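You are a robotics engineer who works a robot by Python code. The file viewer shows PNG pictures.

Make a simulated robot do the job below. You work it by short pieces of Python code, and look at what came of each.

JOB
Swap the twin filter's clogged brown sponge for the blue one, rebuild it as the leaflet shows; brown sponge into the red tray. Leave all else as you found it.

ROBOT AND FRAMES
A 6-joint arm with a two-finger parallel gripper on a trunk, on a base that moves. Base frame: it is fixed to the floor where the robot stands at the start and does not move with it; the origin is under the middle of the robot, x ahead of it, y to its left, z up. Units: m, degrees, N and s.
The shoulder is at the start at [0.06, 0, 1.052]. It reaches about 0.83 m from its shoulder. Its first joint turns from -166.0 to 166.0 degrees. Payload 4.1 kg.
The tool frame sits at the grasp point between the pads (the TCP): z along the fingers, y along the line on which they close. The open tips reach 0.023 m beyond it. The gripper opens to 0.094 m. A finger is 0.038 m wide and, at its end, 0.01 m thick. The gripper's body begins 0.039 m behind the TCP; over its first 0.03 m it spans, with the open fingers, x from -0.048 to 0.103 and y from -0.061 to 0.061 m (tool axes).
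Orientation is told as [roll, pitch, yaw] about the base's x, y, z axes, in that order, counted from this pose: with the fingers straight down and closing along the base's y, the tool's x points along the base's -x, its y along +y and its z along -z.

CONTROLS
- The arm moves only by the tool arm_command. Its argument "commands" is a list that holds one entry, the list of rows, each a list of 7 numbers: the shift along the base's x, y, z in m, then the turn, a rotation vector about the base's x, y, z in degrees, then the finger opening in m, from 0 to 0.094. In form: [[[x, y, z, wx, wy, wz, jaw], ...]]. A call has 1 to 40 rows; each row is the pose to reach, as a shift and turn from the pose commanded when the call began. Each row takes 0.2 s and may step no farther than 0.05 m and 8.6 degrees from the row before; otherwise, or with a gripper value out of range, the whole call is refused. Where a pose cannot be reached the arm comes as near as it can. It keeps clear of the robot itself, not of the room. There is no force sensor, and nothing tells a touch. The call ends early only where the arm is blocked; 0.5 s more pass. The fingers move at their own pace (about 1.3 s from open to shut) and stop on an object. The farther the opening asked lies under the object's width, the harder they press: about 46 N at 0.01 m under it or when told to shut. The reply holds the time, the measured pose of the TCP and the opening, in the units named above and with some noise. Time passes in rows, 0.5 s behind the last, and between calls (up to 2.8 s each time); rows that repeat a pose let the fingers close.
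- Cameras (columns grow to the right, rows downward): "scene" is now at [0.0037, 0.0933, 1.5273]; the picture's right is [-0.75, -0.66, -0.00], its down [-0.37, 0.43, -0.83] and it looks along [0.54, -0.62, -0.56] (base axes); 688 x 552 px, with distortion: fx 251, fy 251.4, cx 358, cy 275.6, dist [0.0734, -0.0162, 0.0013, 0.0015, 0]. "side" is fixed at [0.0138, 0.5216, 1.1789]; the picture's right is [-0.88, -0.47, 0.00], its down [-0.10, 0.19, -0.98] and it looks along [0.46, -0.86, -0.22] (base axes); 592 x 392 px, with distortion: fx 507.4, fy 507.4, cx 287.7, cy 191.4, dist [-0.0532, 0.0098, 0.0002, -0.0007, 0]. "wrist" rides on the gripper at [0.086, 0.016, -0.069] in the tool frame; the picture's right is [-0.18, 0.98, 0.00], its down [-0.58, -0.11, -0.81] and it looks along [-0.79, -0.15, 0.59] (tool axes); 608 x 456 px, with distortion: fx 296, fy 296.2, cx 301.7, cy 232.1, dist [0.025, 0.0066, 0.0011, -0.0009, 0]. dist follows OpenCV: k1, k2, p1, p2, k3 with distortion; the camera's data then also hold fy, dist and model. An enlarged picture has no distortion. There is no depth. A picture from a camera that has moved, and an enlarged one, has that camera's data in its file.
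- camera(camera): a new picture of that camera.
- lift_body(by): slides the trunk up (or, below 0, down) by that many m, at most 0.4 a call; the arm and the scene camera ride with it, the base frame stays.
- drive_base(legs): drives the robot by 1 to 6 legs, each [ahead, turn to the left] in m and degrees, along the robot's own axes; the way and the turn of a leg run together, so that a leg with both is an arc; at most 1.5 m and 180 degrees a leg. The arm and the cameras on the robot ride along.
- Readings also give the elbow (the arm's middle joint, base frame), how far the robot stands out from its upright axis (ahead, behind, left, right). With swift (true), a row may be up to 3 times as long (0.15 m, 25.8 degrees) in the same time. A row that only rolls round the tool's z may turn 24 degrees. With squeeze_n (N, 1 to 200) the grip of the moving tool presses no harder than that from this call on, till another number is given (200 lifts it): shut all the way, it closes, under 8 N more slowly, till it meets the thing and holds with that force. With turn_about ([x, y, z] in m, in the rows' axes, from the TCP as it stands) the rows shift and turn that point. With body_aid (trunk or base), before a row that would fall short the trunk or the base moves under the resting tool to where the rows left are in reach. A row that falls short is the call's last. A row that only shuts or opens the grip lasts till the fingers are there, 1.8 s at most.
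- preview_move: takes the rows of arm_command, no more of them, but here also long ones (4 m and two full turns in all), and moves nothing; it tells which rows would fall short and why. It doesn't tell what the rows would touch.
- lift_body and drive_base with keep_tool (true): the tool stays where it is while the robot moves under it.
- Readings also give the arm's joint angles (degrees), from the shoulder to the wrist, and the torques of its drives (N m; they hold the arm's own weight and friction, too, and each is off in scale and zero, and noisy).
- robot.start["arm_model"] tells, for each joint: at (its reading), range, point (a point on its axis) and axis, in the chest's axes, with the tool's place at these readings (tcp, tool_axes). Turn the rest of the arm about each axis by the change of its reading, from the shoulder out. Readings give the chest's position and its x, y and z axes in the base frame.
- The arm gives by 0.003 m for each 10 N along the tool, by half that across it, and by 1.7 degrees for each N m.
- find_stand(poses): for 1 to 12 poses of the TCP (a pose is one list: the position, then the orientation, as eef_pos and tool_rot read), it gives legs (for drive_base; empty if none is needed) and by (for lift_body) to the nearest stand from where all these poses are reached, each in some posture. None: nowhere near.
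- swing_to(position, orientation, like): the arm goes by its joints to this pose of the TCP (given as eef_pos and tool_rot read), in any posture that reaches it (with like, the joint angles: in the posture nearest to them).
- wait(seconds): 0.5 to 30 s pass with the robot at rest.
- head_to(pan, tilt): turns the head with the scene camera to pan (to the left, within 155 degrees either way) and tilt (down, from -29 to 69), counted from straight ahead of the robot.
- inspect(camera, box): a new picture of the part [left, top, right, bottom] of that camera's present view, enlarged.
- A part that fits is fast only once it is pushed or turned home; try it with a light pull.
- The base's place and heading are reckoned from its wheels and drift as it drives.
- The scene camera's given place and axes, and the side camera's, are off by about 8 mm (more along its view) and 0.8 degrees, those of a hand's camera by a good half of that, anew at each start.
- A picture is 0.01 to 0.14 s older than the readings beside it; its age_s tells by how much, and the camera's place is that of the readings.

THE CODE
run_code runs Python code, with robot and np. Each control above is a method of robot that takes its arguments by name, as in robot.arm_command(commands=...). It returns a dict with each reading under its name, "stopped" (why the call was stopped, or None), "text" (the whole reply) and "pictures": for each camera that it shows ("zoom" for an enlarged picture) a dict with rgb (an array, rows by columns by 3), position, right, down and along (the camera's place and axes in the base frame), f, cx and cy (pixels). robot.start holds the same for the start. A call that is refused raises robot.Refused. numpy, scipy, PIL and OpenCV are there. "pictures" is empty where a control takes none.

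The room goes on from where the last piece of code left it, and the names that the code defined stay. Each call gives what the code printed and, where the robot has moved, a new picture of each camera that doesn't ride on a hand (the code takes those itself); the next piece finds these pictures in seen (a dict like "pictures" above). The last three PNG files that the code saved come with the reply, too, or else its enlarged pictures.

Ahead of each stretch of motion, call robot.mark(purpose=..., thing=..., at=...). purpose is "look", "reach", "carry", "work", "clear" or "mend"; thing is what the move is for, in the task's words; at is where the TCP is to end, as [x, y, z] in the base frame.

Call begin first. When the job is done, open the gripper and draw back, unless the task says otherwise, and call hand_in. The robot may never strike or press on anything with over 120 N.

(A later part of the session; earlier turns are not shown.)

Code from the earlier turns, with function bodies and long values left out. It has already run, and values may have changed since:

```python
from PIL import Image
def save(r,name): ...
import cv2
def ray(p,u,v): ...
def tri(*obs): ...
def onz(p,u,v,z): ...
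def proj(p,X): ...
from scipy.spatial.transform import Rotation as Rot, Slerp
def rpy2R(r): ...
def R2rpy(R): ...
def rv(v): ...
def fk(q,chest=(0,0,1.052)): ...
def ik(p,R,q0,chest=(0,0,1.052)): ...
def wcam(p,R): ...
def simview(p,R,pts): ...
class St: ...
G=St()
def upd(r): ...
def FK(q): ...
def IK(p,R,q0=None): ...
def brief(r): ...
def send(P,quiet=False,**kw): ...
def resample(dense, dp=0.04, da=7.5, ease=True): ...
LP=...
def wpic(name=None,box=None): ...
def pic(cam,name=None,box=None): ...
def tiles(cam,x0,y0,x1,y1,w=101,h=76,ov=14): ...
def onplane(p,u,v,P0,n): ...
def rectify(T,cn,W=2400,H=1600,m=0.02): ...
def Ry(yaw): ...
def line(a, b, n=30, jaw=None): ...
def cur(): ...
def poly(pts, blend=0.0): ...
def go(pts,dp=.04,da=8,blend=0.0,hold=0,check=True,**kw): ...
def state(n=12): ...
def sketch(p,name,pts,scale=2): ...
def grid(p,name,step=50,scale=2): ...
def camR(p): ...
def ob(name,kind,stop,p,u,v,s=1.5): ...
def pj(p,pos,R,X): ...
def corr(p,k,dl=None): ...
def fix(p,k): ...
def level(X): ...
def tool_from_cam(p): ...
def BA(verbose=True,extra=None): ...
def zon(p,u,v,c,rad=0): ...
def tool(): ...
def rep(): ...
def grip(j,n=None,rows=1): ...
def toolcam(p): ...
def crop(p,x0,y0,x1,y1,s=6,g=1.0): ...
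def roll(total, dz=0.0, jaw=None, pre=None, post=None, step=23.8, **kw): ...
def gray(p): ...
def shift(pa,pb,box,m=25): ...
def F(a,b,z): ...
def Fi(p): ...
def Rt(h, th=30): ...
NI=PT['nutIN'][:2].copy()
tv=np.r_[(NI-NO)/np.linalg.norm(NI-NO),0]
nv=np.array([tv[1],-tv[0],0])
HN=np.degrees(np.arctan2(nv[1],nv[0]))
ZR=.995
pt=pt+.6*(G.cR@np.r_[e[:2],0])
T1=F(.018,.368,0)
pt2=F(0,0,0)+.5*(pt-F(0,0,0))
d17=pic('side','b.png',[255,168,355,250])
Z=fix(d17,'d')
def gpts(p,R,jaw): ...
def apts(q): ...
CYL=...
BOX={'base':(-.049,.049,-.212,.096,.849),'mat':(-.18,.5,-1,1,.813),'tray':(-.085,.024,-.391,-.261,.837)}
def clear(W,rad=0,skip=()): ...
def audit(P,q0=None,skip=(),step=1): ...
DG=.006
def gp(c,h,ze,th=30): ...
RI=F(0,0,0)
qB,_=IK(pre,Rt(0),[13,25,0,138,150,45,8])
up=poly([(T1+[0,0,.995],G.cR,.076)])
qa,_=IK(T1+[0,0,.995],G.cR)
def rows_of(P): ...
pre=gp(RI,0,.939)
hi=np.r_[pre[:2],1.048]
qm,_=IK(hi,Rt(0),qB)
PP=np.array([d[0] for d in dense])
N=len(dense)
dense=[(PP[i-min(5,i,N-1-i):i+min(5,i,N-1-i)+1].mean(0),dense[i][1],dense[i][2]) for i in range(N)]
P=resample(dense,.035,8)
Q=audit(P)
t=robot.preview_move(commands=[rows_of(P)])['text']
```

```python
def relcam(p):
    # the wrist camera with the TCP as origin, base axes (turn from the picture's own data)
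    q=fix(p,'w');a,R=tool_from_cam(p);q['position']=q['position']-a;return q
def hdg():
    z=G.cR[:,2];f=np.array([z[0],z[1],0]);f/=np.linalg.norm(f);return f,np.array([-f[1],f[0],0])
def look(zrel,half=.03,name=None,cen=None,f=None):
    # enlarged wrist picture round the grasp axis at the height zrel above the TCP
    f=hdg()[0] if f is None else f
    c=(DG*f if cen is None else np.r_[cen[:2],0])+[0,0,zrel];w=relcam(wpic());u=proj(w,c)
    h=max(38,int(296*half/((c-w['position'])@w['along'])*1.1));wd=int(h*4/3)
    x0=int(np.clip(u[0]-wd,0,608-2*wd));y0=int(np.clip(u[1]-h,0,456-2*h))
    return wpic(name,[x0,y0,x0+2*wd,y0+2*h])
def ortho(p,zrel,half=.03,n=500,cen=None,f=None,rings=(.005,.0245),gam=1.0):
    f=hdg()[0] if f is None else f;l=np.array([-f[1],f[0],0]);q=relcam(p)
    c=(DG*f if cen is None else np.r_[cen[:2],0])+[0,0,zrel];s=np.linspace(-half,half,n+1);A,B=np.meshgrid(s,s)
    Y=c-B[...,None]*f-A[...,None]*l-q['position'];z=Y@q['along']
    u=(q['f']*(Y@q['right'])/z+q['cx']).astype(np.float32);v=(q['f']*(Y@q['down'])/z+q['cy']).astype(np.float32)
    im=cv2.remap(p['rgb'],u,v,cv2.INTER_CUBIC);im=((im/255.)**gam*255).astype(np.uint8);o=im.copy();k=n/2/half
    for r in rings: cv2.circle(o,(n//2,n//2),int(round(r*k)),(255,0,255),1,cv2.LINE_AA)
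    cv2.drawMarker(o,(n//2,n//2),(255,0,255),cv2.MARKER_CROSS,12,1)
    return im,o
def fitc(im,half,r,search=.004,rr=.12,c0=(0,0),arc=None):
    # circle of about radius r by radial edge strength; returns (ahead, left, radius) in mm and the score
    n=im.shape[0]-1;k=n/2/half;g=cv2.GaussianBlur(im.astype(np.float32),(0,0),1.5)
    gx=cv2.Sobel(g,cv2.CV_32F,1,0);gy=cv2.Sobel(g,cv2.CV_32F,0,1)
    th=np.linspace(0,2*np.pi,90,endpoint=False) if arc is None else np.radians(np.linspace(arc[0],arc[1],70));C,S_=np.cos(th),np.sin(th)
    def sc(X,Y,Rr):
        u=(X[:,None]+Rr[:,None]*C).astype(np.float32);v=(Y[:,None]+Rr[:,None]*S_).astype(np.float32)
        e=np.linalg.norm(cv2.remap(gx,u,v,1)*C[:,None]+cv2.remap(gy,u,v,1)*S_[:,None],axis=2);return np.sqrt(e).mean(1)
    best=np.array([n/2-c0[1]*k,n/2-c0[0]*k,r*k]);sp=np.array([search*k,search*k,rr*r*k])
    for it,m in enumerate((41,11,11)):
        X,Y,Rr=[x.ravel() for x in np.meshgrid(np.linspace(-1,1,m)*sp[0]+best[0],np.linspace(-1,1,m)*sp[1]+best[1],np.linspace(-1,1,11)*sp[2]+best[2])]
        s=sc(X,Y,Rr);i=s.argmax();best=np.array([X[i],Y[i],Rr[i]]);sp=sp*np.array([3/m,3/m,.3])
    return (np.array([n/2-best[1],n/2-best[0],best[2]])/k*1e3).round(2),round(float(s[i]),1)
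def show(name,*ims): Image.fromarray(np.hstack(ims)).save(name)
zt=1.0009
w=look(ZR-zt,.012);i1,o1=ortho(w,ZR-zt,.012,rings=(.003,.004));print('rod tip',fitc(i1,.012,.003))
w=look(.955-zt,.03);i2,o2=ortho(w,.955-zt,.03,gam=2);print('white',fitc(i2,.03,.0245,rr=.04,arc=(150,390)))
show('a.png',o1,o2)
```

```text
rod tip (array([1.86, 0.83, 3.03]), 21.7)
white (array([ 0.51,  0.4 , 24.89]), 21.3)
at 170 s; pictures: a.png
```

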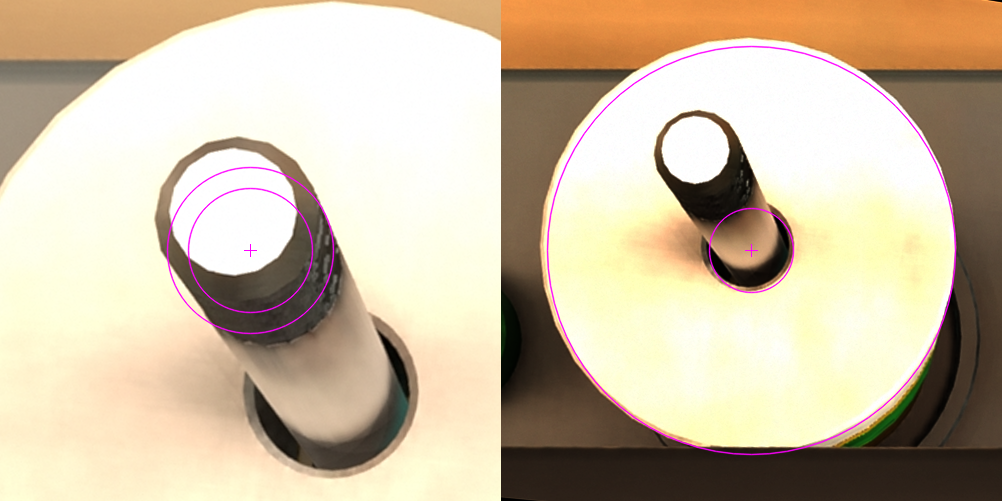

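```python
f,l=hdg();RC=RI+.0012*f+.0007*l   # commanded axis for the column in the slanted grasp
SK=F(.02,.21,0);HS=35
def at(c,h,z,j): return (np.r_[gp(c,h,0)[:2],z],Rt(h),j)
ZT=lambda ze: gp(RC,0,ze)[2]
robot.mark(purpose='reach',thing='white pad',at=list(gp(RC,0,.939)))
go([at(RC,0,ZT(.939),.064)],dp=.014)
d19=pic('side','c.png',[255,150,355,240])
grip(0,12);rep()
w=look(.955-G.cp[2],.03);i1,o1=ortho(w,.955-G.cp[2],.03,gam=2);print('white',fitc(i1,.03,.0249,rr=.03,arc=(200,340)))
w=look(ZR-G.cp[2],.012);i2,o2=ortho(w,ZR-G.cp[2],.012,rings=(.003,.004));print('rod tip',fitc(i2,.012,.003))
robot.mark(purpose='carry',thing='white pad',at=list(gp(SK,HS,.821)))
go([at(RC,0,ZT(.939)+.01,0)],dp=.006)
d20=pic('side','b.png',[255,150,355,240])
show('a.png',o1,o2)
P=resample(poly([at(RC,0,1.045,0),at(F(.012,.1,0),20,1.04,0),at(SK,HS,.95,0),at(SK,HS,ZT(.821),0)],.025));Q=audit(P,skip=('IN','rodIN'));print(Q[::2])
```

```text
t 170.9 pos [0.4339, -0.3274, 0.963] rot [0.1, 60.3, 156.9] open 0.0688 stopped None
  q [13.3, 36.4, 0.0, 136.8, 152.5, 54.1, 3.6] tau [0.1, -12.87, -1.08, -2.65, 0.19, 1.28, -0.01] chest [0.0514, -0.0175, 1.1516]
  err mm [ 1.2  0.8 -1.4] deg [-0.16 -0.26 -0.18]
t 172.3 pos [0.4335, -0.3277, 0.9628] rot [0.1, 60.3, 157.0] open 0.0492 stopped None
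  q [13.3, 36.4, 0.0, 136.8, 152.5, 54.2, 3.5] tau [1.01, -13.76, -0.94, -2.92, 0.09, 1.18, 0.06] chest [0.0514, -0.0175, 1.1516]
  err mm [ 0.8  0.5 -1.6] deg [-0.16 -0.26 -0.08]
  tool [ 0.4324 -0.3288  0.9634] [  0.03  60.19 156.83] off mm [-0.4 -0.6 -1. ]
white (array([-0.46,  0.36, 24.53]), 17.1)
rod tip (array([0.37, 0.77, 3.08]), 18.6)
t 173.4 pos [0.4335, -0.3292, 0.9747] rot [0.1, 60.3, 157.0] open 0.0492 stopped None
  q [13.2, 34.1, 0.0, 137.5, 152.0, 52.7, 4.5] tau [0.84, -13.66, -1.16, -2.98, 0.13, 1.18, 0.06] chest [0.0513, -0.0174, 1.1516]
  err mm [ 0.8 -1.   0.3] deg [-0.16 -0.26 -0.08]
[('mat', (0.005, 11)), ('base', (0.028, 11)), ('n1', (0.03, 11)), ('gn', (0.041, 10)), ('OUT', (0.051, 0)), ('n2', (0.075, 11))]
[[ 13.1  29.8   0.  138.8 150.8  49.8   6.4]
 [ 10.7  19.    0.  140.6 142.6  42.7  14.2]
 [  3.9  20.7   0.  139.7 134.4  45.   16.1]
 [ -4.2  30.2   0.  137.2 138.6  50.2   9.5]
 [-10.8  42.    0.  131.8 141.   55.1   4.5]
 [-11.2  57.    0.  124.6 144.4  61.3  -1.1]]
at 173 s; pictures: scene, side, c.png, b.png, a.png
```

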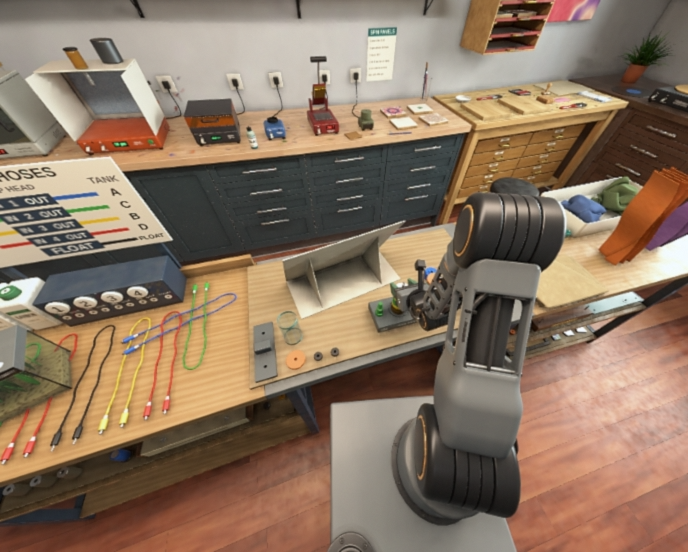

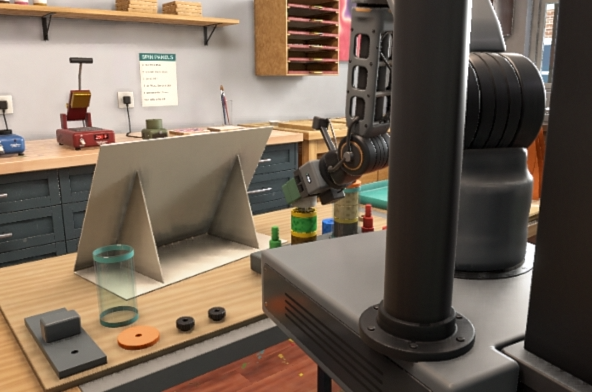

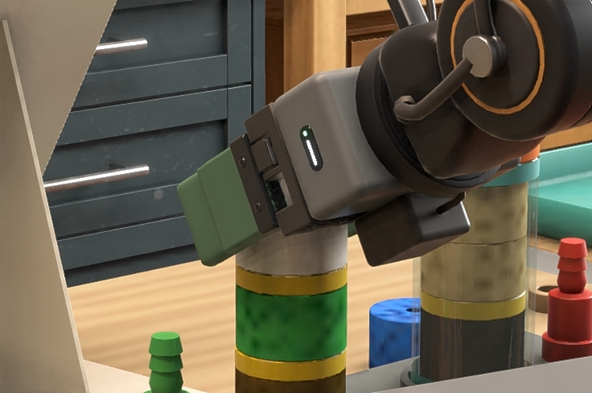

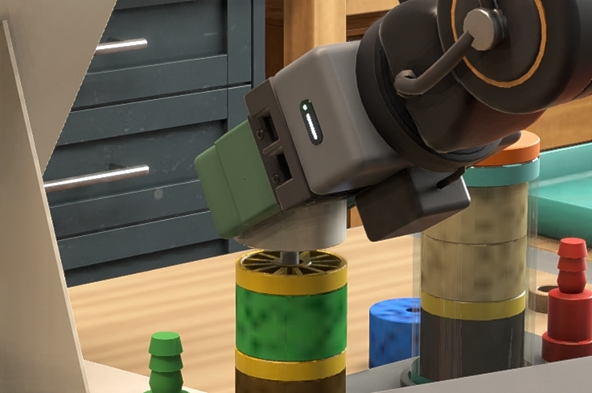

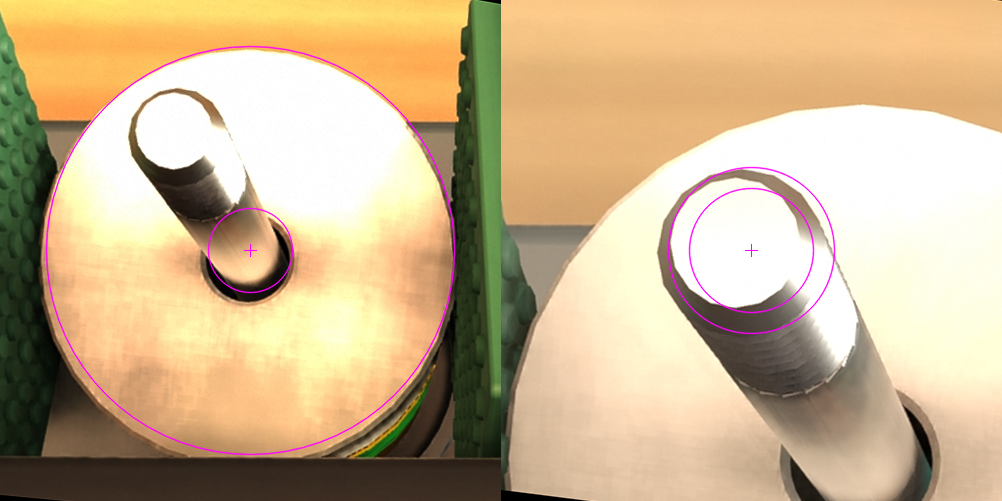

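```python
def line(a,b,n=30,jaw=None):
    sl=Slerp([0,1],Rot.from_matrix([a[1],b[1]]))
    return [(np.array(a[0])+(np.array(b[0])-np.array(a[0]))*s,sl(s).as_matrix(),b[2]) for s in np.linspace(0,1,n)]
MID=F(.012,.1,0)
def go2(segs,**kw):
    # several stretches, each with its own pace, as one call: (points, dp, blend)
    keep=cur();P=[]
    for pts,dp,bl in segs:
        Q=resample(poly(pts,bl),dp,8,ease=(len(segs)==1 or bl>0));P+=Q;G.cp,G.cR,G.cj=Q[-1]
    G.cp,G.cR,G.cj=keep
    for i in range(0,len(P),40):
        t=robot.preview_move(commands=[rows_of(P[i:i+40])])['text']
        if 'every row is in reach' not in t: print('NOT RUN',t);raise RuntimeError('reach')
        r=send(P[i:i+40],**kw)
        if r['stopped']: raise RuntimeError('stopped')
    return r
def to_stack(zup,zdn):
    return go2([([at(RC,0,zup,0)],.018,0),([at(RC,0,zup+.014,0),at(MID,20,zup+.005,0),at(SK,HS,zdn+.07,0),at(SK,HS,zdn+.012,0)],.035,.02),([at(SK,HS,zdn,0)],.006,0)])
to_stack(1.034,.8475);rep()
d21=pic('side','a.png',[130,230,270,325]);w21=wpic('b.png')
```

```text
t 177.3 pos [0.5312, -0.1466, 0.8486] rot [0.4, 59.9, -168.1] open 0.0492 stopped None
  q [-11.1, 60.2, 0.0, 122.8, 145.1, 62.4, -2.2] tau [0.71, -15.76, -0.98, -1.59, 0.08, 1.22, 0.04] chest [0.0515, -0.0174, 1.1516]
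  err mm [-0.3 -0.1  1.1] deg [-0.22  0.06 -0.44]
  tool [ 0.53   -0.1472  0.8471] [   0.33   59.98 -168.15] off mm [-1.5 -0.8 -0.4]
at 177 s; pictures: scene, side, a.png, b.png
```

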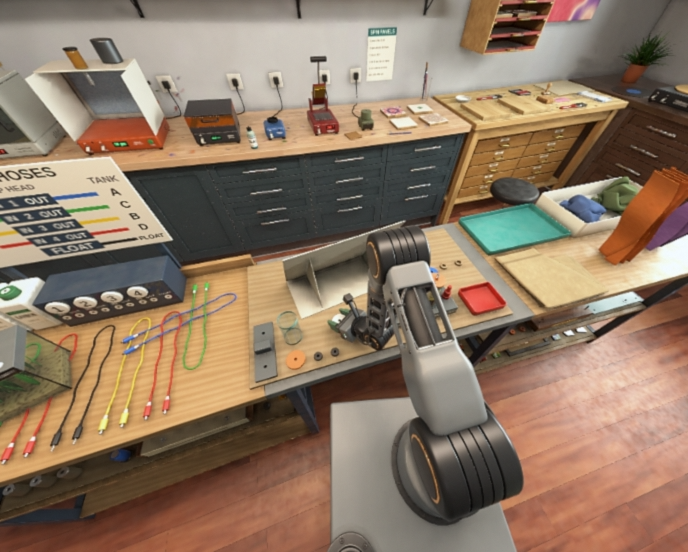

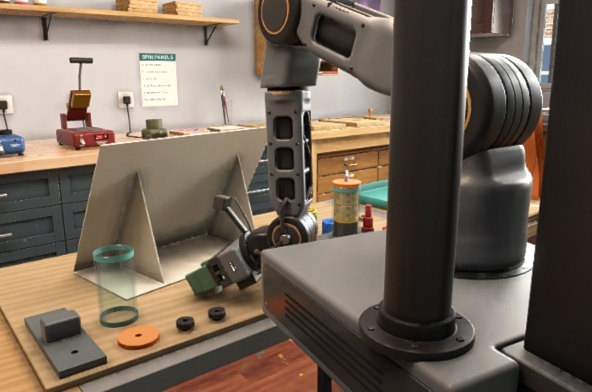

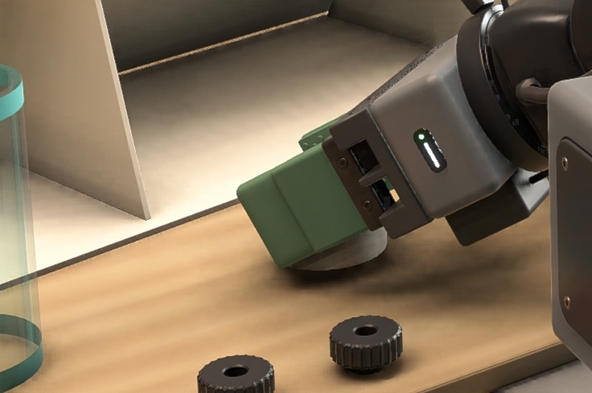

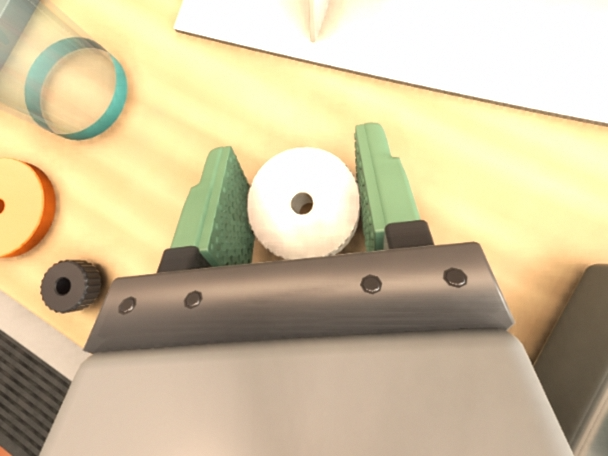

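```python
go([at(SK,HS,.8447,0)]);rep();d22=pic('side','c.png',[130,230,270,325])
robot.mark(purpose='clear',thing='white pad',at=list(at(SK,HS,.92,0)[0]))
grip(.066);ZW=G.cp[2]
def to_rod(zfrom,zto,j=.066,zup=1.04):
    return go2([([at(SK,HS,zfrom+.07,j),at(MID,20,zup+.004,j),at(RC,0,zup+.006,j),at(RC,0,max(zto+.012,min(zup-.03,zto+.08)),j)],.035,.018),([at(RC,0,zto+.008,j)],.02,0),([at(RC,0,zto,j)],.004,0)])
robot.mark(purpose='reach',thing='upper yellow grid',at=list(gp(RC,0,.9255)))
to_rod(ZW,ZT(.9255)+.001);a,Ra=rep()
def fing(p,name,pos,R,jaw,extra=(),s=2):
    q=fix(p,'d');im=cv2.resize(p['rgb'],None,fx=s,fy=s,interpolation=cv2.INTER_CUBIC).copy()
    sg=1 if (R[:,1]@(q['position']-pos))>0 else -1
    for t,col in((0,(255,0,255)),(.01,(0,255,255))):
        pts=[(proj(q,pos+R@np.array([x,sg*(jaw/2+t),z]))+.5)*s-.5 for x,z in((.019,-.028),(.019,.023),(-.019,.023),(-.019,-.028))]
        cv2.polylines(im,[np.round(np.array(pts)*8).astype(np.int32)],False,col,1,cv2.LINE_AA,3)
    for c,z in extra:
        pts=[(proj(q,np.r_[c[:2],z]+.0247*np.array([np.cos(t),np.sin(t),0]))+.5)*s-.5 for t in np.linspace(0,2*np.pi,60)]
        cv2.polylines(im,[np.round(np.array(pts)*8).astype(np.int32)],False,(255,0,0),1,cv2.LINE_AA,3)
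    Image.fromarray(im).save(name)
d23=pic('side',None,[255,175,355,241]);fing(d23,'a.png',G.cp,G.cR,G.o,[(NI,.922)])
w=look(.931-G.cp[2],.03);i1,o1=ortho(w,.931-G.cp[2],.03);print('grid',fitc(i1,.03,.0247,rr=.03,arc=(170,370)))
w=look(ZR-G.cp[2],.012);i2,o2=ortho(w,ZR-G.cp[2],.012,rings=(.003,.004));print('rod tip',fitc(i2,.012,.003));show('b.png',o1,o2)
```

```text
t 177.7 pos [0.5317, -0.1466, 0.8451] rot [0.1, 59.9, -168.2] open 0.0492 stopped None
  q [-11.1, 60.9, 0.0, 122.2, 145.0, 62.4, -2.2] tau [1.06, -16.27, -1.05, -1.39, -0.01, 1.26, 0.08] chest [0.0516, -0.0175, 1.1516]
  err mm [ 0.2 -0.1  0.4] deg [-0.07  0.09 -0.28]
  tool [ 0.5304 -0.1479  0.8453] [   0.08   59.85 -168.27] off mm [-1.1 -1.5  0.6]
t 178.5 pos [0.5317, -0.1466, 0.8451] rot [0.1, 59.9, -168.1] open 0.066 stopped None
  q [-11.1, 60.9, 0.0, 122.2, 145.0, 62.4, -2.2] tau [0.39, -16.25, -1.26, -1.5, 0.07, 1.23, 0.05] chest [0.0515, -0.0174, 1.1516]
  err mm [ 0.2 -0.1  0.4] deg [-0.07  0.09 -0.18]
t 182.6 pos [0.4323, -0.3283, 0.9506] rot [0.2, 59.8, 157.1] open 0.066 stopped None
  q [13.2, 38.7, 0.0, 136.3, 153.2, 55.3, 2.5] tau [1.09, -14.65, -0.9, -2.91, 0.0, 1.07, 0.06] chest [0.0515, -0.0175, 1.1516]
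  err mm [-0.4 -0.1 -1.3] deg [-0.01  0.22 -0.07]
  tool [ 0.432  -0.3279  0.9527] [  0.14  59.74 156.91] off mm [-0.8  0.2  0.8]
grid (array([-0.27, -0.58, 25.  ]), 10.4)
rod tip (array([ 1.51, -0.04,  3.07]), 14.2)
at 183 s; pictures: scene, side, c.png, a.png, b.png
```

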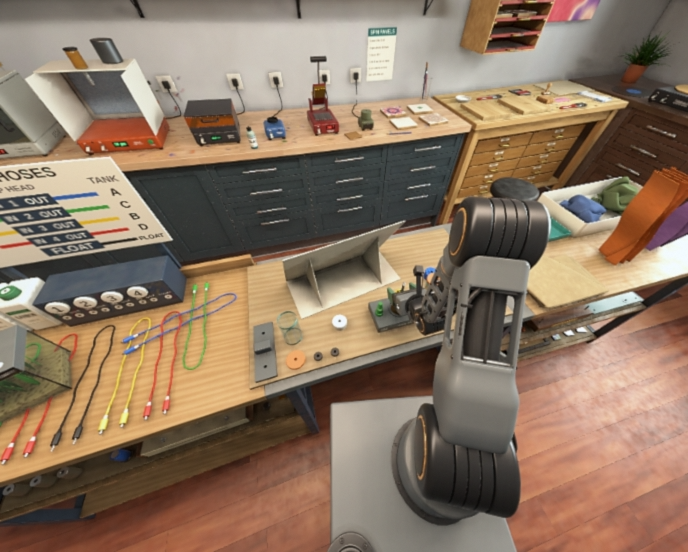

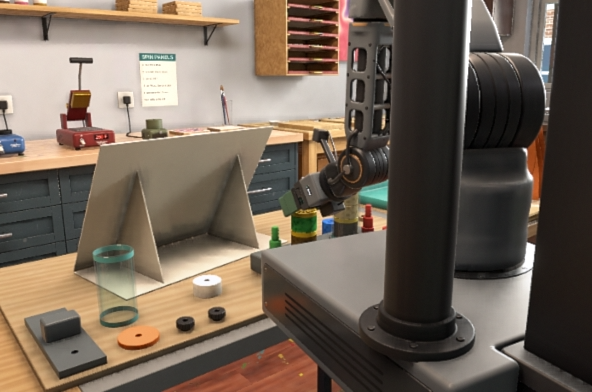

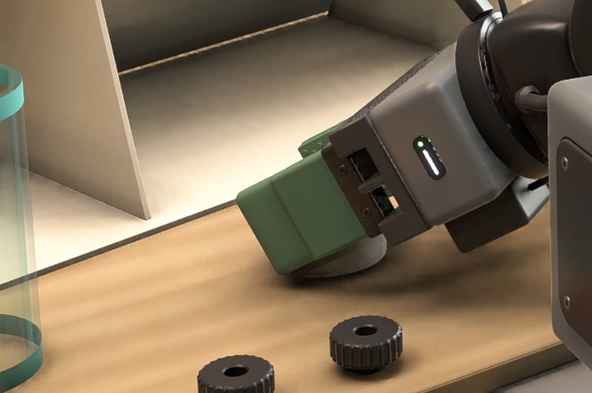

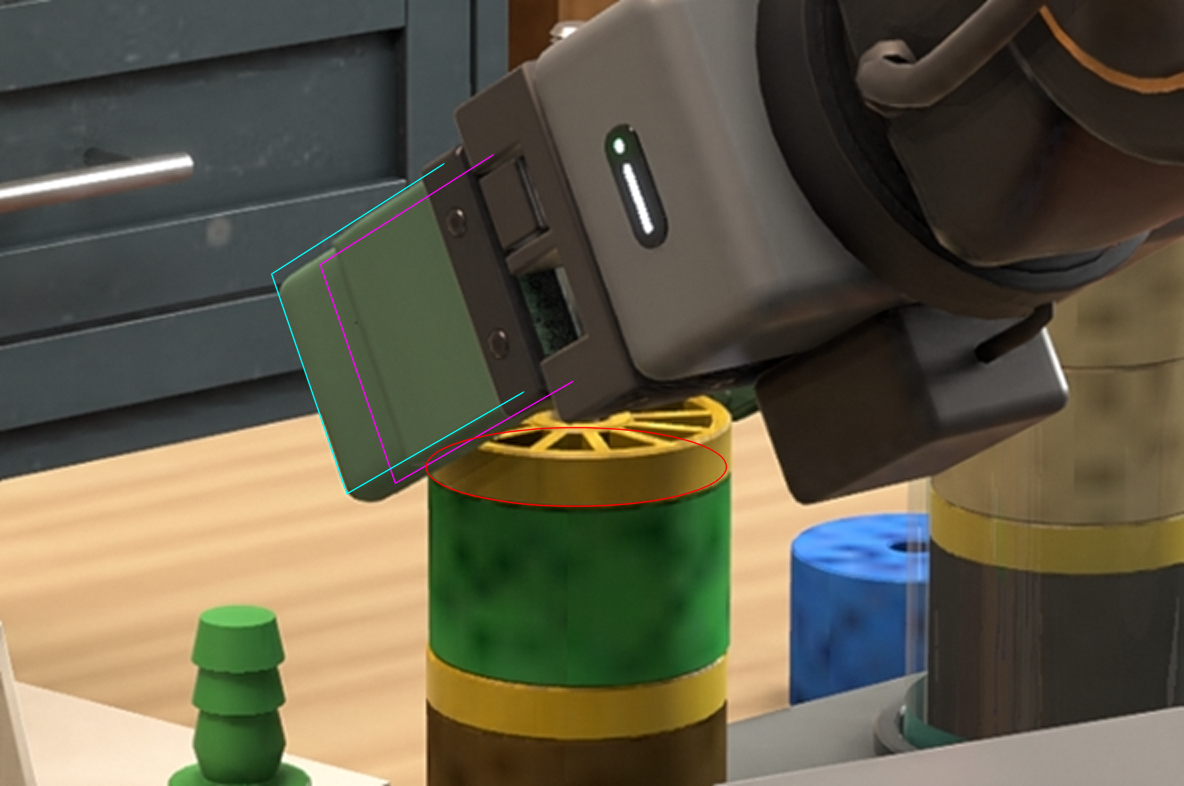

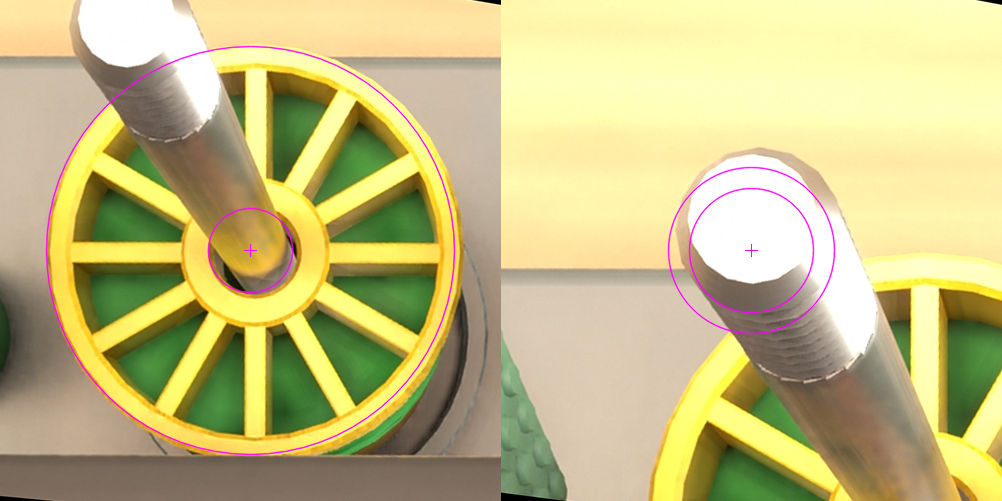

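```python
grip(0,10);ZG2=G.cp[2]
robot.mark(purpose='carry',thing='upper yellow grid',at=list(gp(SK,HS,.84)))
go([at(RC,0,ZG2+.01,0)],dp=.006)
d24=pic('side',None,[255,175,355,241]);fing(d24,'a.png',G.cp,G.cR,G.o,[(NI,.922)])
w=look(-.0193,.03);i1,o1=ortho(w,-.0193,.03);print('grid',fitc(i1,.03,.0247,rr=.03,arc=(200,340)));show('b.png',o1)
```

```text
t 184.5 pos [0.4323, -0.3282, 0.9505] rot [0.2, 59.8, 157.0] open 0.049 stopped None
  q [13.2, 38.7, 0.0, 136.3, 153.3, 55.3, 2.5] tau [0.86, -14.05, -1.14, -2.33, 0.09, 1.14, 0.04] chest [0.0514, -0.0174, 1.1516]
  err mm [-0.4 -0.  -1.4] deg [-0.01  0.22 -0.17]
t 185.6 pos [0.4333, -0.3305, 0.9616] rot [0.2, 59.7, 156.9] open 0.049 stopped None
  q [13.3, 36.5, 0.0, 136.7, 152.7, 53.8, 3.4] tau [0.04, -14.13, -0.9, -2.45, 0.24, 1.07, 0.08] chest [0.0514, -0.0174, 1.1516]
  err mm [ 0.6 -2.3 -0.3] deg [ 0.03  0.32 -0.27]
grid (array([-2.17,  1.17, 24.2 ]), 9.7)
at 186 s; pictures: scene, side, a.png, b.png
```

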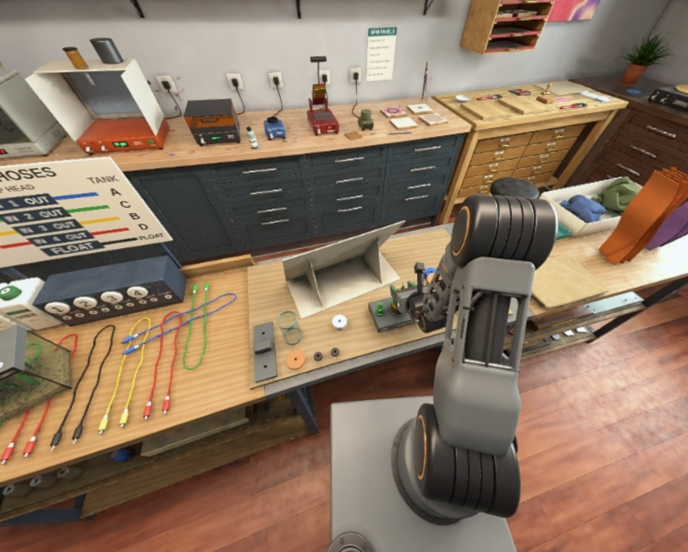

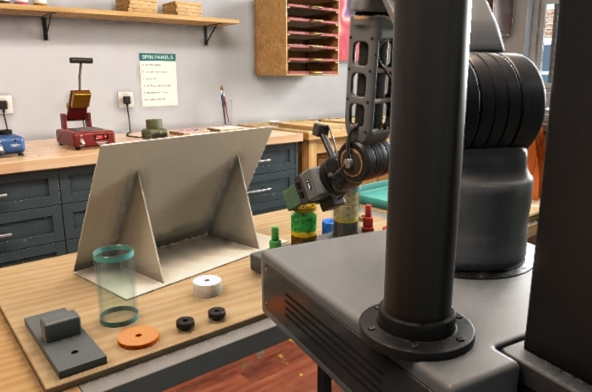

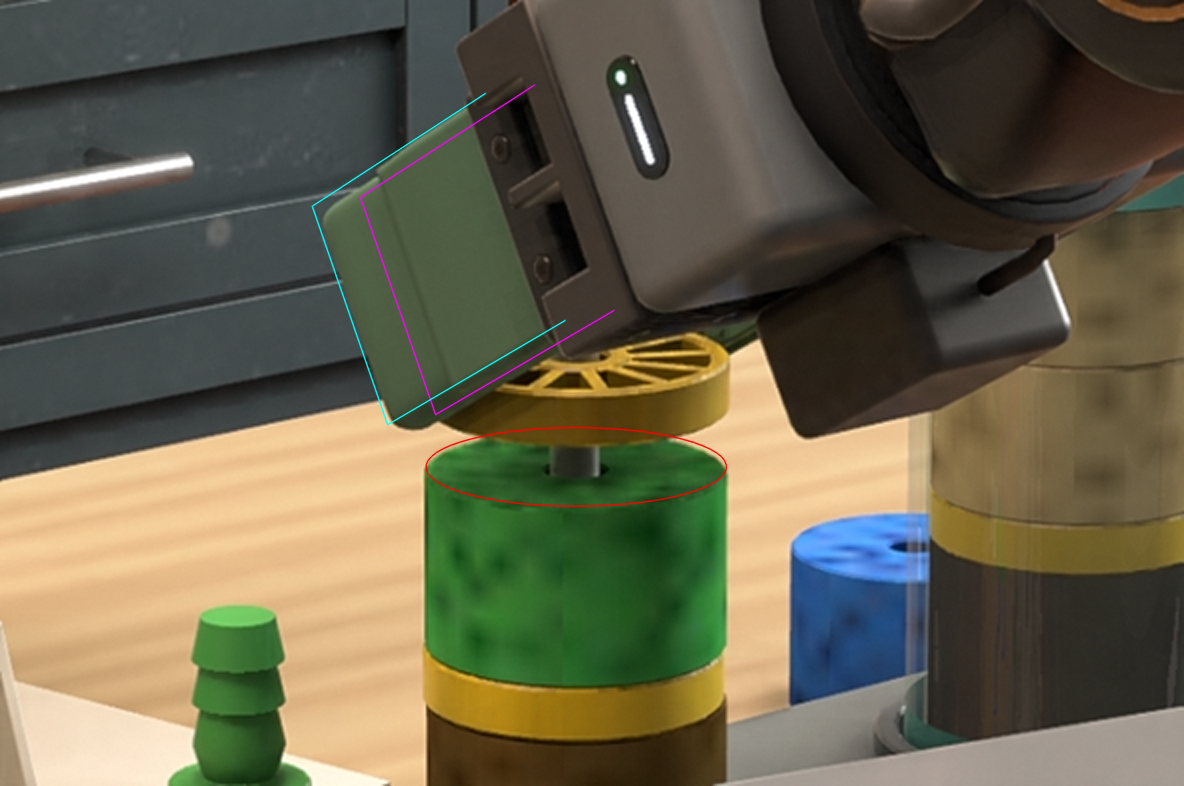

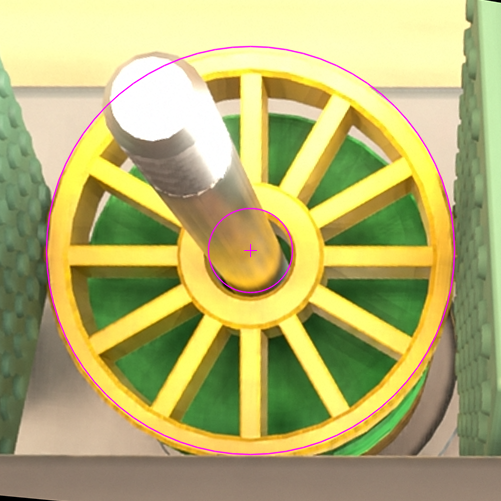

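```python
to_stack(1.031,.8655);rep();d25=pic('side','a.png',[150,235,250,310])
def pile_check(name):
    return pic('side',name,[150,220,260,310])
ZS_G2=G.cp[2]
```

```text
t 189.4 pos [0.5317, -0.1461, 0.8658] rot [-0.2, 60.0, -168.0] open 0.049 stopped None
  q [-10.9, 56.9, 0.0, 124.6, 143.8, 61.1, -0.9] tau [0.97, -16.26, -1.11, -1.22, 0.18, 1.12, 0.08] chest [0.0514, -0.0174, 1.1516]
  err mm [0.2 0.4 0.3] deg [0.1  0.02 0.18]
  tool [ 0.5319 -0.147   0.8652] [  -0.27   59.87 -168.14] off mm [ 0.4 -0.5 -0.3]
at 189 s; pictures: scene, side, a.png
```

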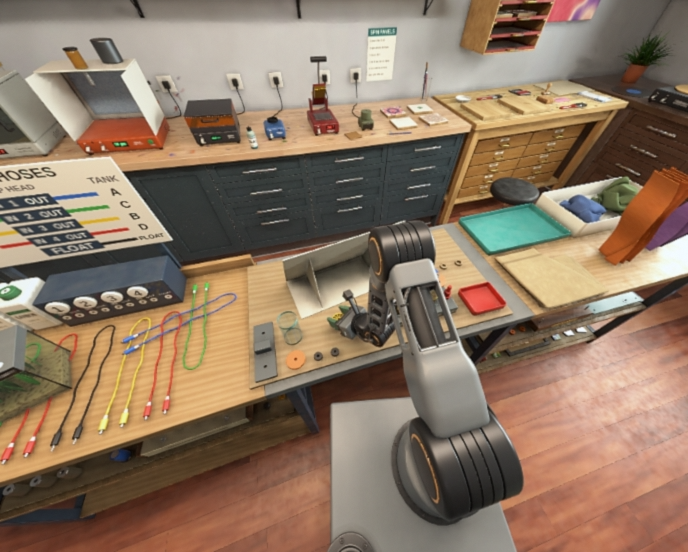

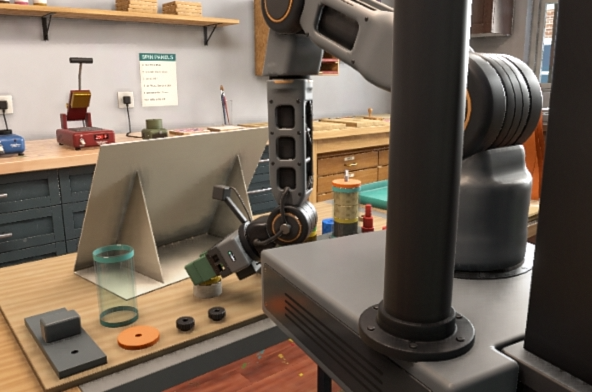

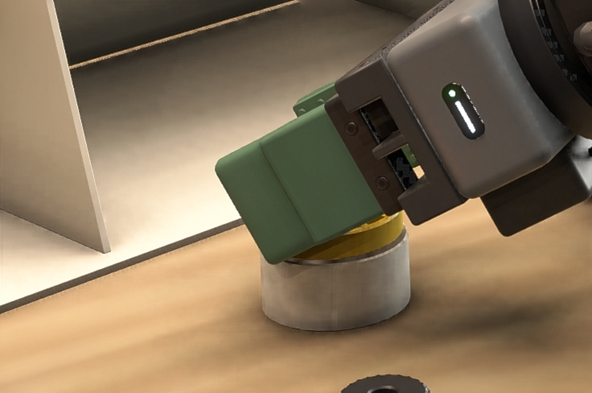

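```python
robot.mark(purpose='clear',thing='upper yellow grid',at=list(at(SK,HS,.93,0)[0]))
grip(.066)
robot.mark(purpose='reach',thing='green sponge',at=list(gp(RC,0,.9015)))
to_rod(ZS_G2,.9275);rep()
w=look(.922-.9265,.03);i1,o1=ortho(w,.922-.9265,.03);c,s=fitc(i1,.03,.0247,rr=.03,arc=(170,370));print('green',c,s)
d26=pic('side',None,[255,175,355,241]);fing(d26,'c.png',G.cp,G.cR,G.o,[(NI,.8917)],s=1)
assert np.hypot(*c[:2])<2.5
grip(0,12);assert .047<G.o<.051
robot.mark(purpose='carry',thing='green sponge',at=list(at(SK,HS,.881,0)[0]))
to_stack(1.037,.8812);rep();ZS_GR=G.cp[2]
d27=pic('side','a.png',[150,225,260,305]);show('b.png',o1)
```

```text
t 190.1 pos [0.5317, -0.1461, 0.8657] rot [-0.2, 60.0, -168.0] open 0.066 stopped None
  q [-10.9, 56.9, 0.0, 124.6, 143.8, 61.2, -0.9] tau [0.23, -16.08, -1.28, -1.77, 0.11, 1.21, 0.05] chest [0.0515, -0.0174, 1.1516]
  err mm [0.2 0.4 0.2] deg [0.1  0.02 0.18]
t 194.4 pos [0.4336, -0.3304, 0.9266] rot [-0.3, 59.9, 156.9] open 0.066 stopped None
  q [13.4, 44.1, 0.0, 134.0, 153.5, 58.1, 1.2] tau [0.6, -15.0, -1.35, -2.51, 0.1, 1.11, 0.07] chest [0.0514, -0.0174, 1.1516]
  err mm [ 0.9 -2.2 -0.9] deg [0.18 0.03 0.16]
  tool [ 0.4327 -0.3287  0.927 ] [ -0.39  59.81 156.72] off mm [-0.  -0.5 -0.5]
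green [-1.57  0.44 24.93] 12.1
t 195.9 pos [0.4337, -0.3303, 0.9263] rot [-0.3, 59.9, 156.9] open 0.0494 stopped None
  q [13.4, 44.1, 0.0, 134.0, 153.5, 58.1, 1.1] tau [0.87, -14.47, -0.94, -2.11, 0.09, 1.22, 0.07] chest [0.0514, -0.0174, 1.1516]
  err mm [ 1.  -2.1 -1.2] deg [0.18 0.03 0.16]
t 200.2 pos [0.5321, -0.1471, 0.8798] rot [0.3, 59.8, -167.9] open 0.0489 stopped None
  q [-11.0, 54.0, 0.0, 126.2, 143.9, 60.1, -0.3] tau [0.53, -15.97, -1.0, -2.22, 0.16, 1.24, -0.01] chest [0.0515, -0.0175, 1.1516]
  err mm [ 0.6 -0.6 -1.4] deg [-0.19  0.16 -0.16]
  tool [ 0.5314 -0.1475  0.8806] [   0.12   59.88 -168.04] off mm [-0.1 -1.  -0.6]
at 200 s; pictures: scene, side, c.png, a.png, b.png
```

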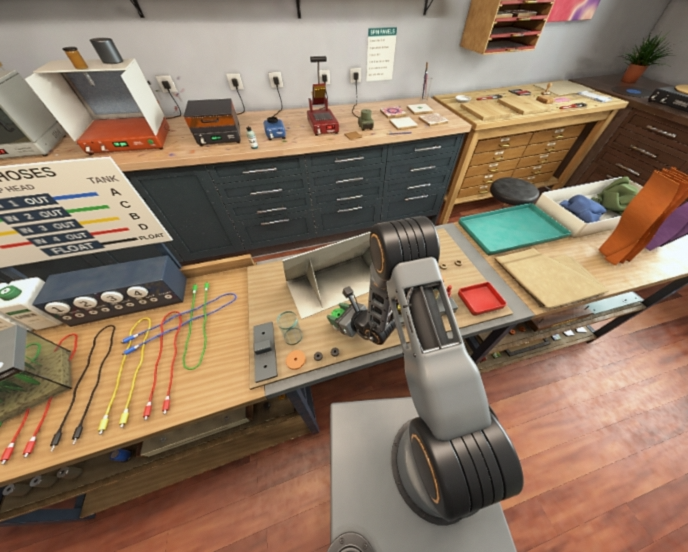

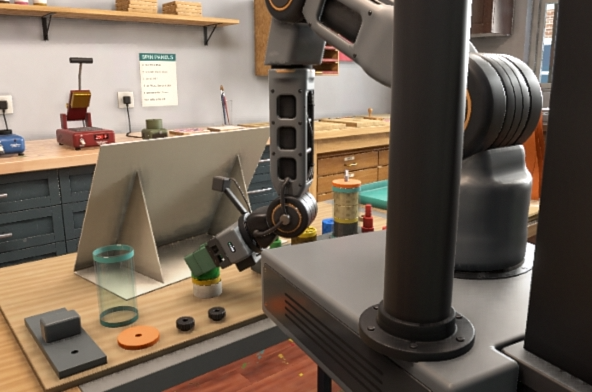

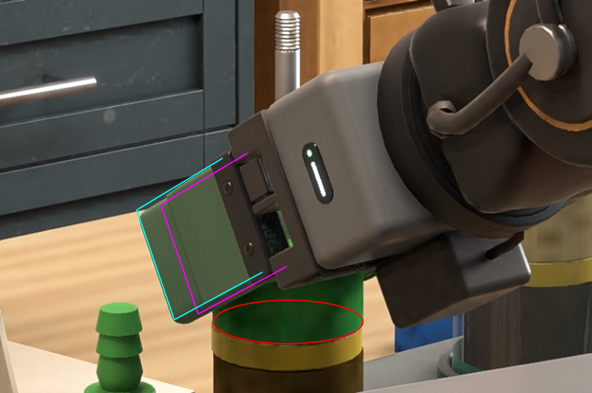

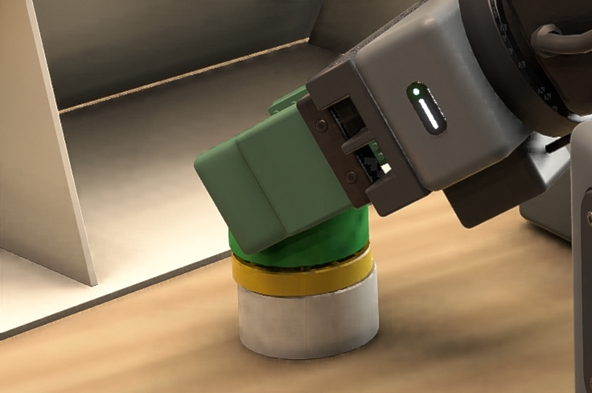

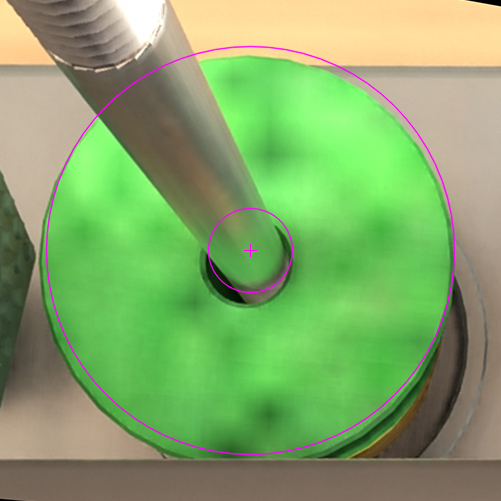

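```python
go([at(SK,HS,.8798,0)]);ZS_GR=G.cp[2]
robot.mark(purpose='clear',thing='green sponge',at=list(at(SK,HS,.95,0)[0]))
grip(.066)
RC=RC-.0005*nv
robot.mark(purpose='reach',thing='lower yellow grid',at=list(gp(RC,0,.887)))
to_rod(ZS_GR,.9127);rep()
w=look(.8917-.9114,.03);i1,o1=ortho(w,.8917-.9114,.03);c,s=fitc(i1,.03,.0247,rr=.03,arc=(170,370));print('grid',c,s)
d28=pic('side',None,[255,185,355,251]);fing(d28,'a.png',G.cp,G.cR,G.o,[(NI,.8825)])
d29=pic('side','c.png',[160,235,260,301]);show('b.png',o1)
```

```text
t 200.9 pos [0.5324, -0.1483, 0.8795] rot [0.3, 59.8, -168.0] open 0.0489 stopped None
  q [-10.8, 54.1, 0.0, 126.2, 143.8, 60.1, -0.3] tau [-0.03, -16.17, -1.11, -1.57, 0.19, 1.14, 0.08] chest [0.0514, -0.0175, 1.1517]
  err mm [ 0.9 -1.8 -0.3] deg [-0.19  0.16 -0.26]
t 201.6 pos [0.5327, -0.1478, 0.8797] rot [0.3, 59.8, -168.0] open 0.0661 stopped None
  q [-11.0, 54.1, 0.0, 126.2, 143.9, 60.1, -0.3] tau [0.68, -15.72, -1.15, -1.79, 0.09, 1.15, 0.03] chest [0.0515, -0.0174, 1.1516]
  err mm [ 1.2 -1.3 -0.1] deg [-0.19  0.16 -0.26]
t 205.7 pos [0.4331, -0.3308, 0.9127] rot [-0.7, 59.8, 156.5] open 0.0661 stopped None
  q [13.7, 47.0, 0.0, 132.8, 153.6, 59.6, 0.5] tau [0.46, -15.03, -1.01, -2.24, 0.18, 1.27, 0.01] chest [0.0515, -0.0175, 1.1516]
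  err mm [ 0.8 -2.8  0. ] deg [0.4  0.05 0.11]
  tool [ 0.4313 -0.3302  0.9124] [ -0.72  59.77 156.43] off mm [-1.  -2.2 -0.3]
grid [-0.73  1.48 24.57] 12.5
at 206 s; pictures: scene, side, a.png, c.png, b.png
```

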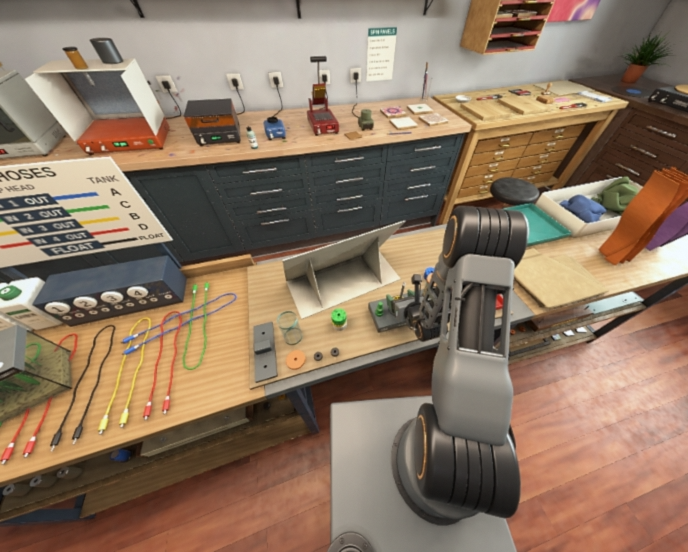

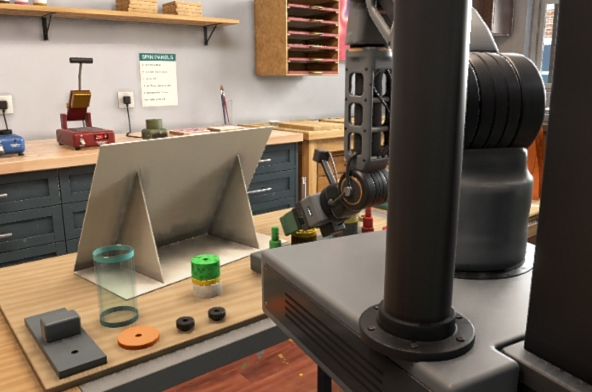

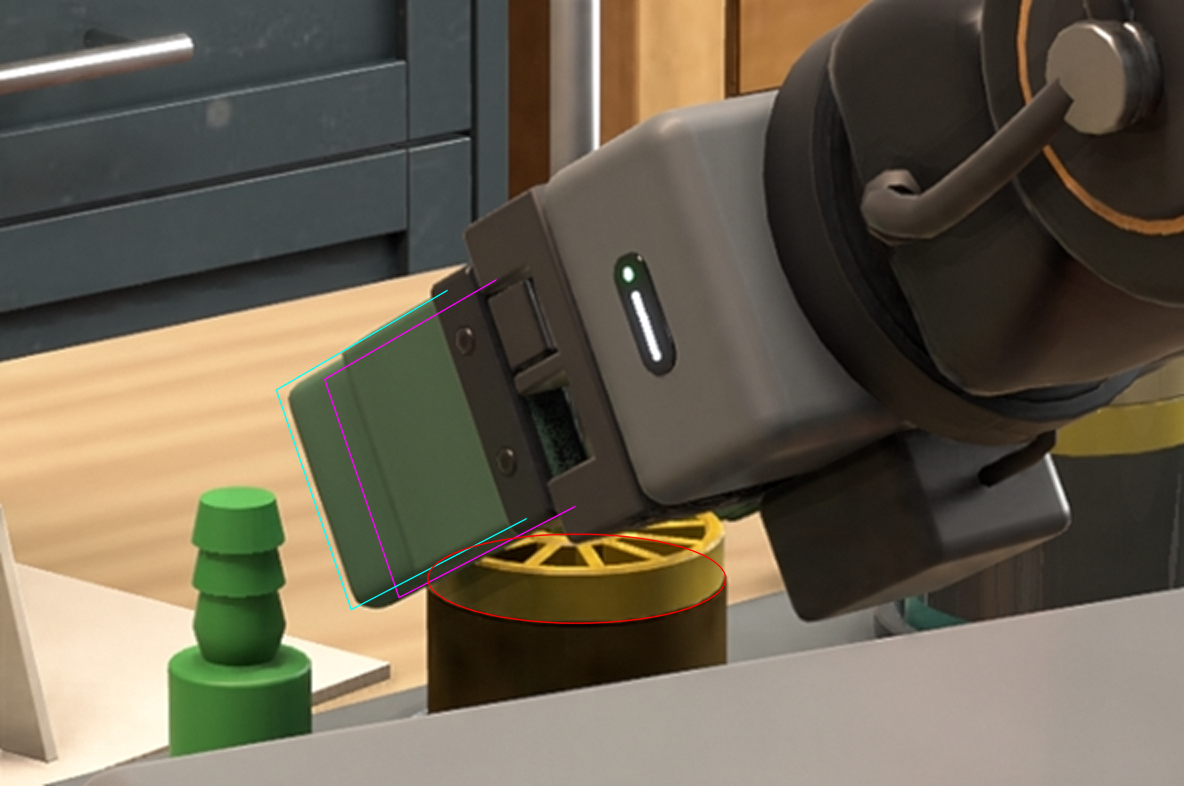

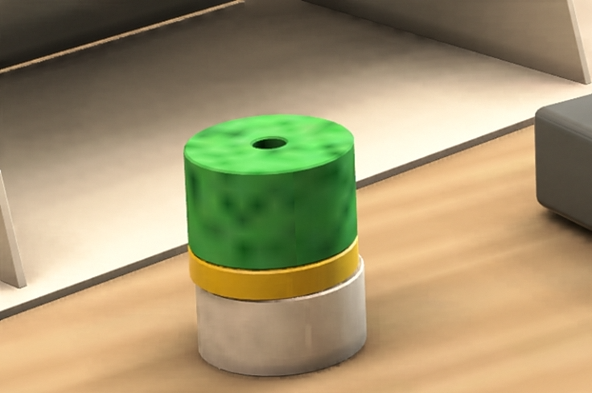

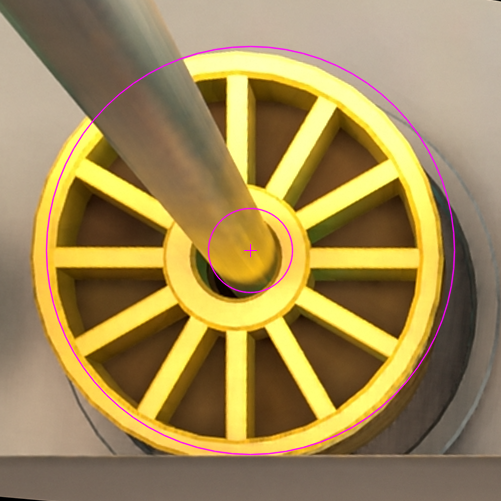

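```python
go([at(RC+.0006*tv,0,.9119,.066)])
grip(0,10);assert .047<G.o<.051
robot.mark(purpose='carry',thing='lower yellow grid',at=list(at(SK,HS,.905,0)[0]))
go([at(RC,0,.93,0)],dp=.009)
d30=pic('side','b.png',[255,185,355,251])
# the brown sponge must have stayed
q=fix(d30,'d');u=proj(q,np.r_[NI,.899]-.0247*np.array([.44,-.9,0]));print(u,d30['rgb'][int(u[1]),int(u[0])])
```

```text
t 206.2 pos [0.4322, -0.3286, 0.9139] rot [-0.7, 59.8, 156.6] open 0.0661 stopped None
  q [13.5, 46.9, 0.0, 133.0, 153.8, 59.8, 0.4] tau [0.26, -14.79, -0.78, -1.78, 0.17, 1.21, 0.04] chest [0.0514, -0.0174, 1.1516]
  err mm [-0.3 -1.2  2. ] deg [0.4  0.05 0.21]
t 208.2 pos [0.4323, -0.3285, 0.9137] rot [-0.7, 59.8, 156.6] open 0.0488 stopped None
  q [13.5, 47.0, 0.0, 132.9, 153.9, 59.8, 0.4] tau [0.79, -14.59, -1.38, -1.76, 0.1, 1.17, 0.03] chest [0.0514, -0.0174, 1.1516]
  err mm [-0.2 -1.1  1.8] deg [0.4  0.05 0.21]
t 209.3 pos [0.4329, -0.3298, 0.9287] rot [-0.7, 59.8, 156.6] open 0.0488 stopped None
  q [13.7, 43.4, 0.0, 134.4, 153.1, 57.9, 1.5] tau [0.76, -13.72, -0.62, -2.18, 0.11, 1.12, 0.07] chest [0.0514, -0.0174, 1.1516]
  err mm [ 0.6 -1.8 -1.3] deg [0.4  0.05 0.21]
[287.4 262.3] [92 74 30]
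at 209 s; pictures: scene, side, b.png
```

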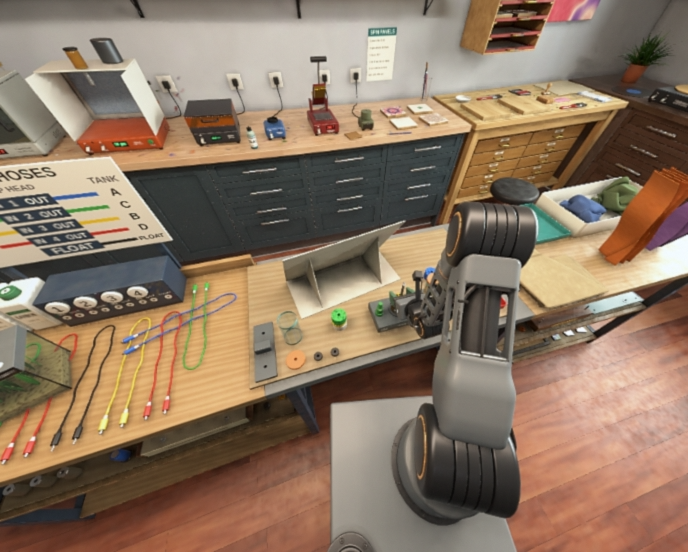

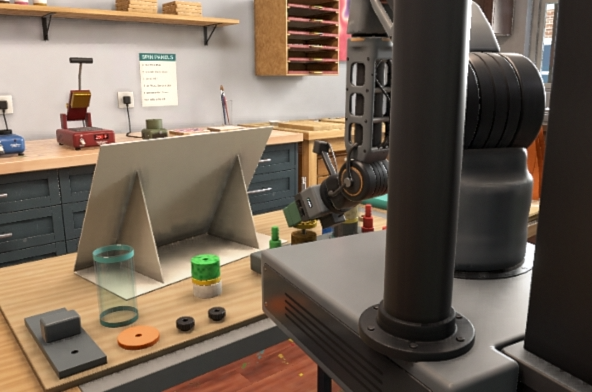

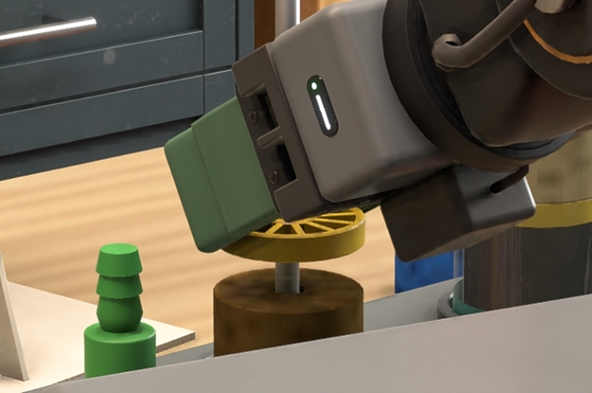

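```python
to_stack(1.032,.906);rep();d31=pic('side','a.png',[150,215,260,305])
w=look(-.0205,.03);i1,o1=ortho(w,-.0205,.03);print('grid',fitc(i1,.03,.0247,rr=.03,arc=(200,340)));show('b.png',o1)
```

```text
t 213.4 pos [0.53, -0.1475, 0.9068] rot [0.4, 59.9, -168.0] open 0.0488 stopped None
  q [-10.9, 48.7, 0.0, 129.2, 143.2, 58.2, 1.2] tau [0.57, -15.32, -1.19, -2.15, 0.12, 1.22, 0.03] chest [0.0516, -0.0174, 1.1516]
  err mm [-1.5 -1.   0.8] deg [-0.22  0.06 -0.34]
  tool [ 0.5293 -0.1478  0.907 ] [   0.32   59.77 -168.06] off mm [-2.2 -1.3  1. ]
grid (array([-1.48,  0.31, 23.67]), 11.9)
at 213 s; pictures: scene, side, a.png, b.png
```

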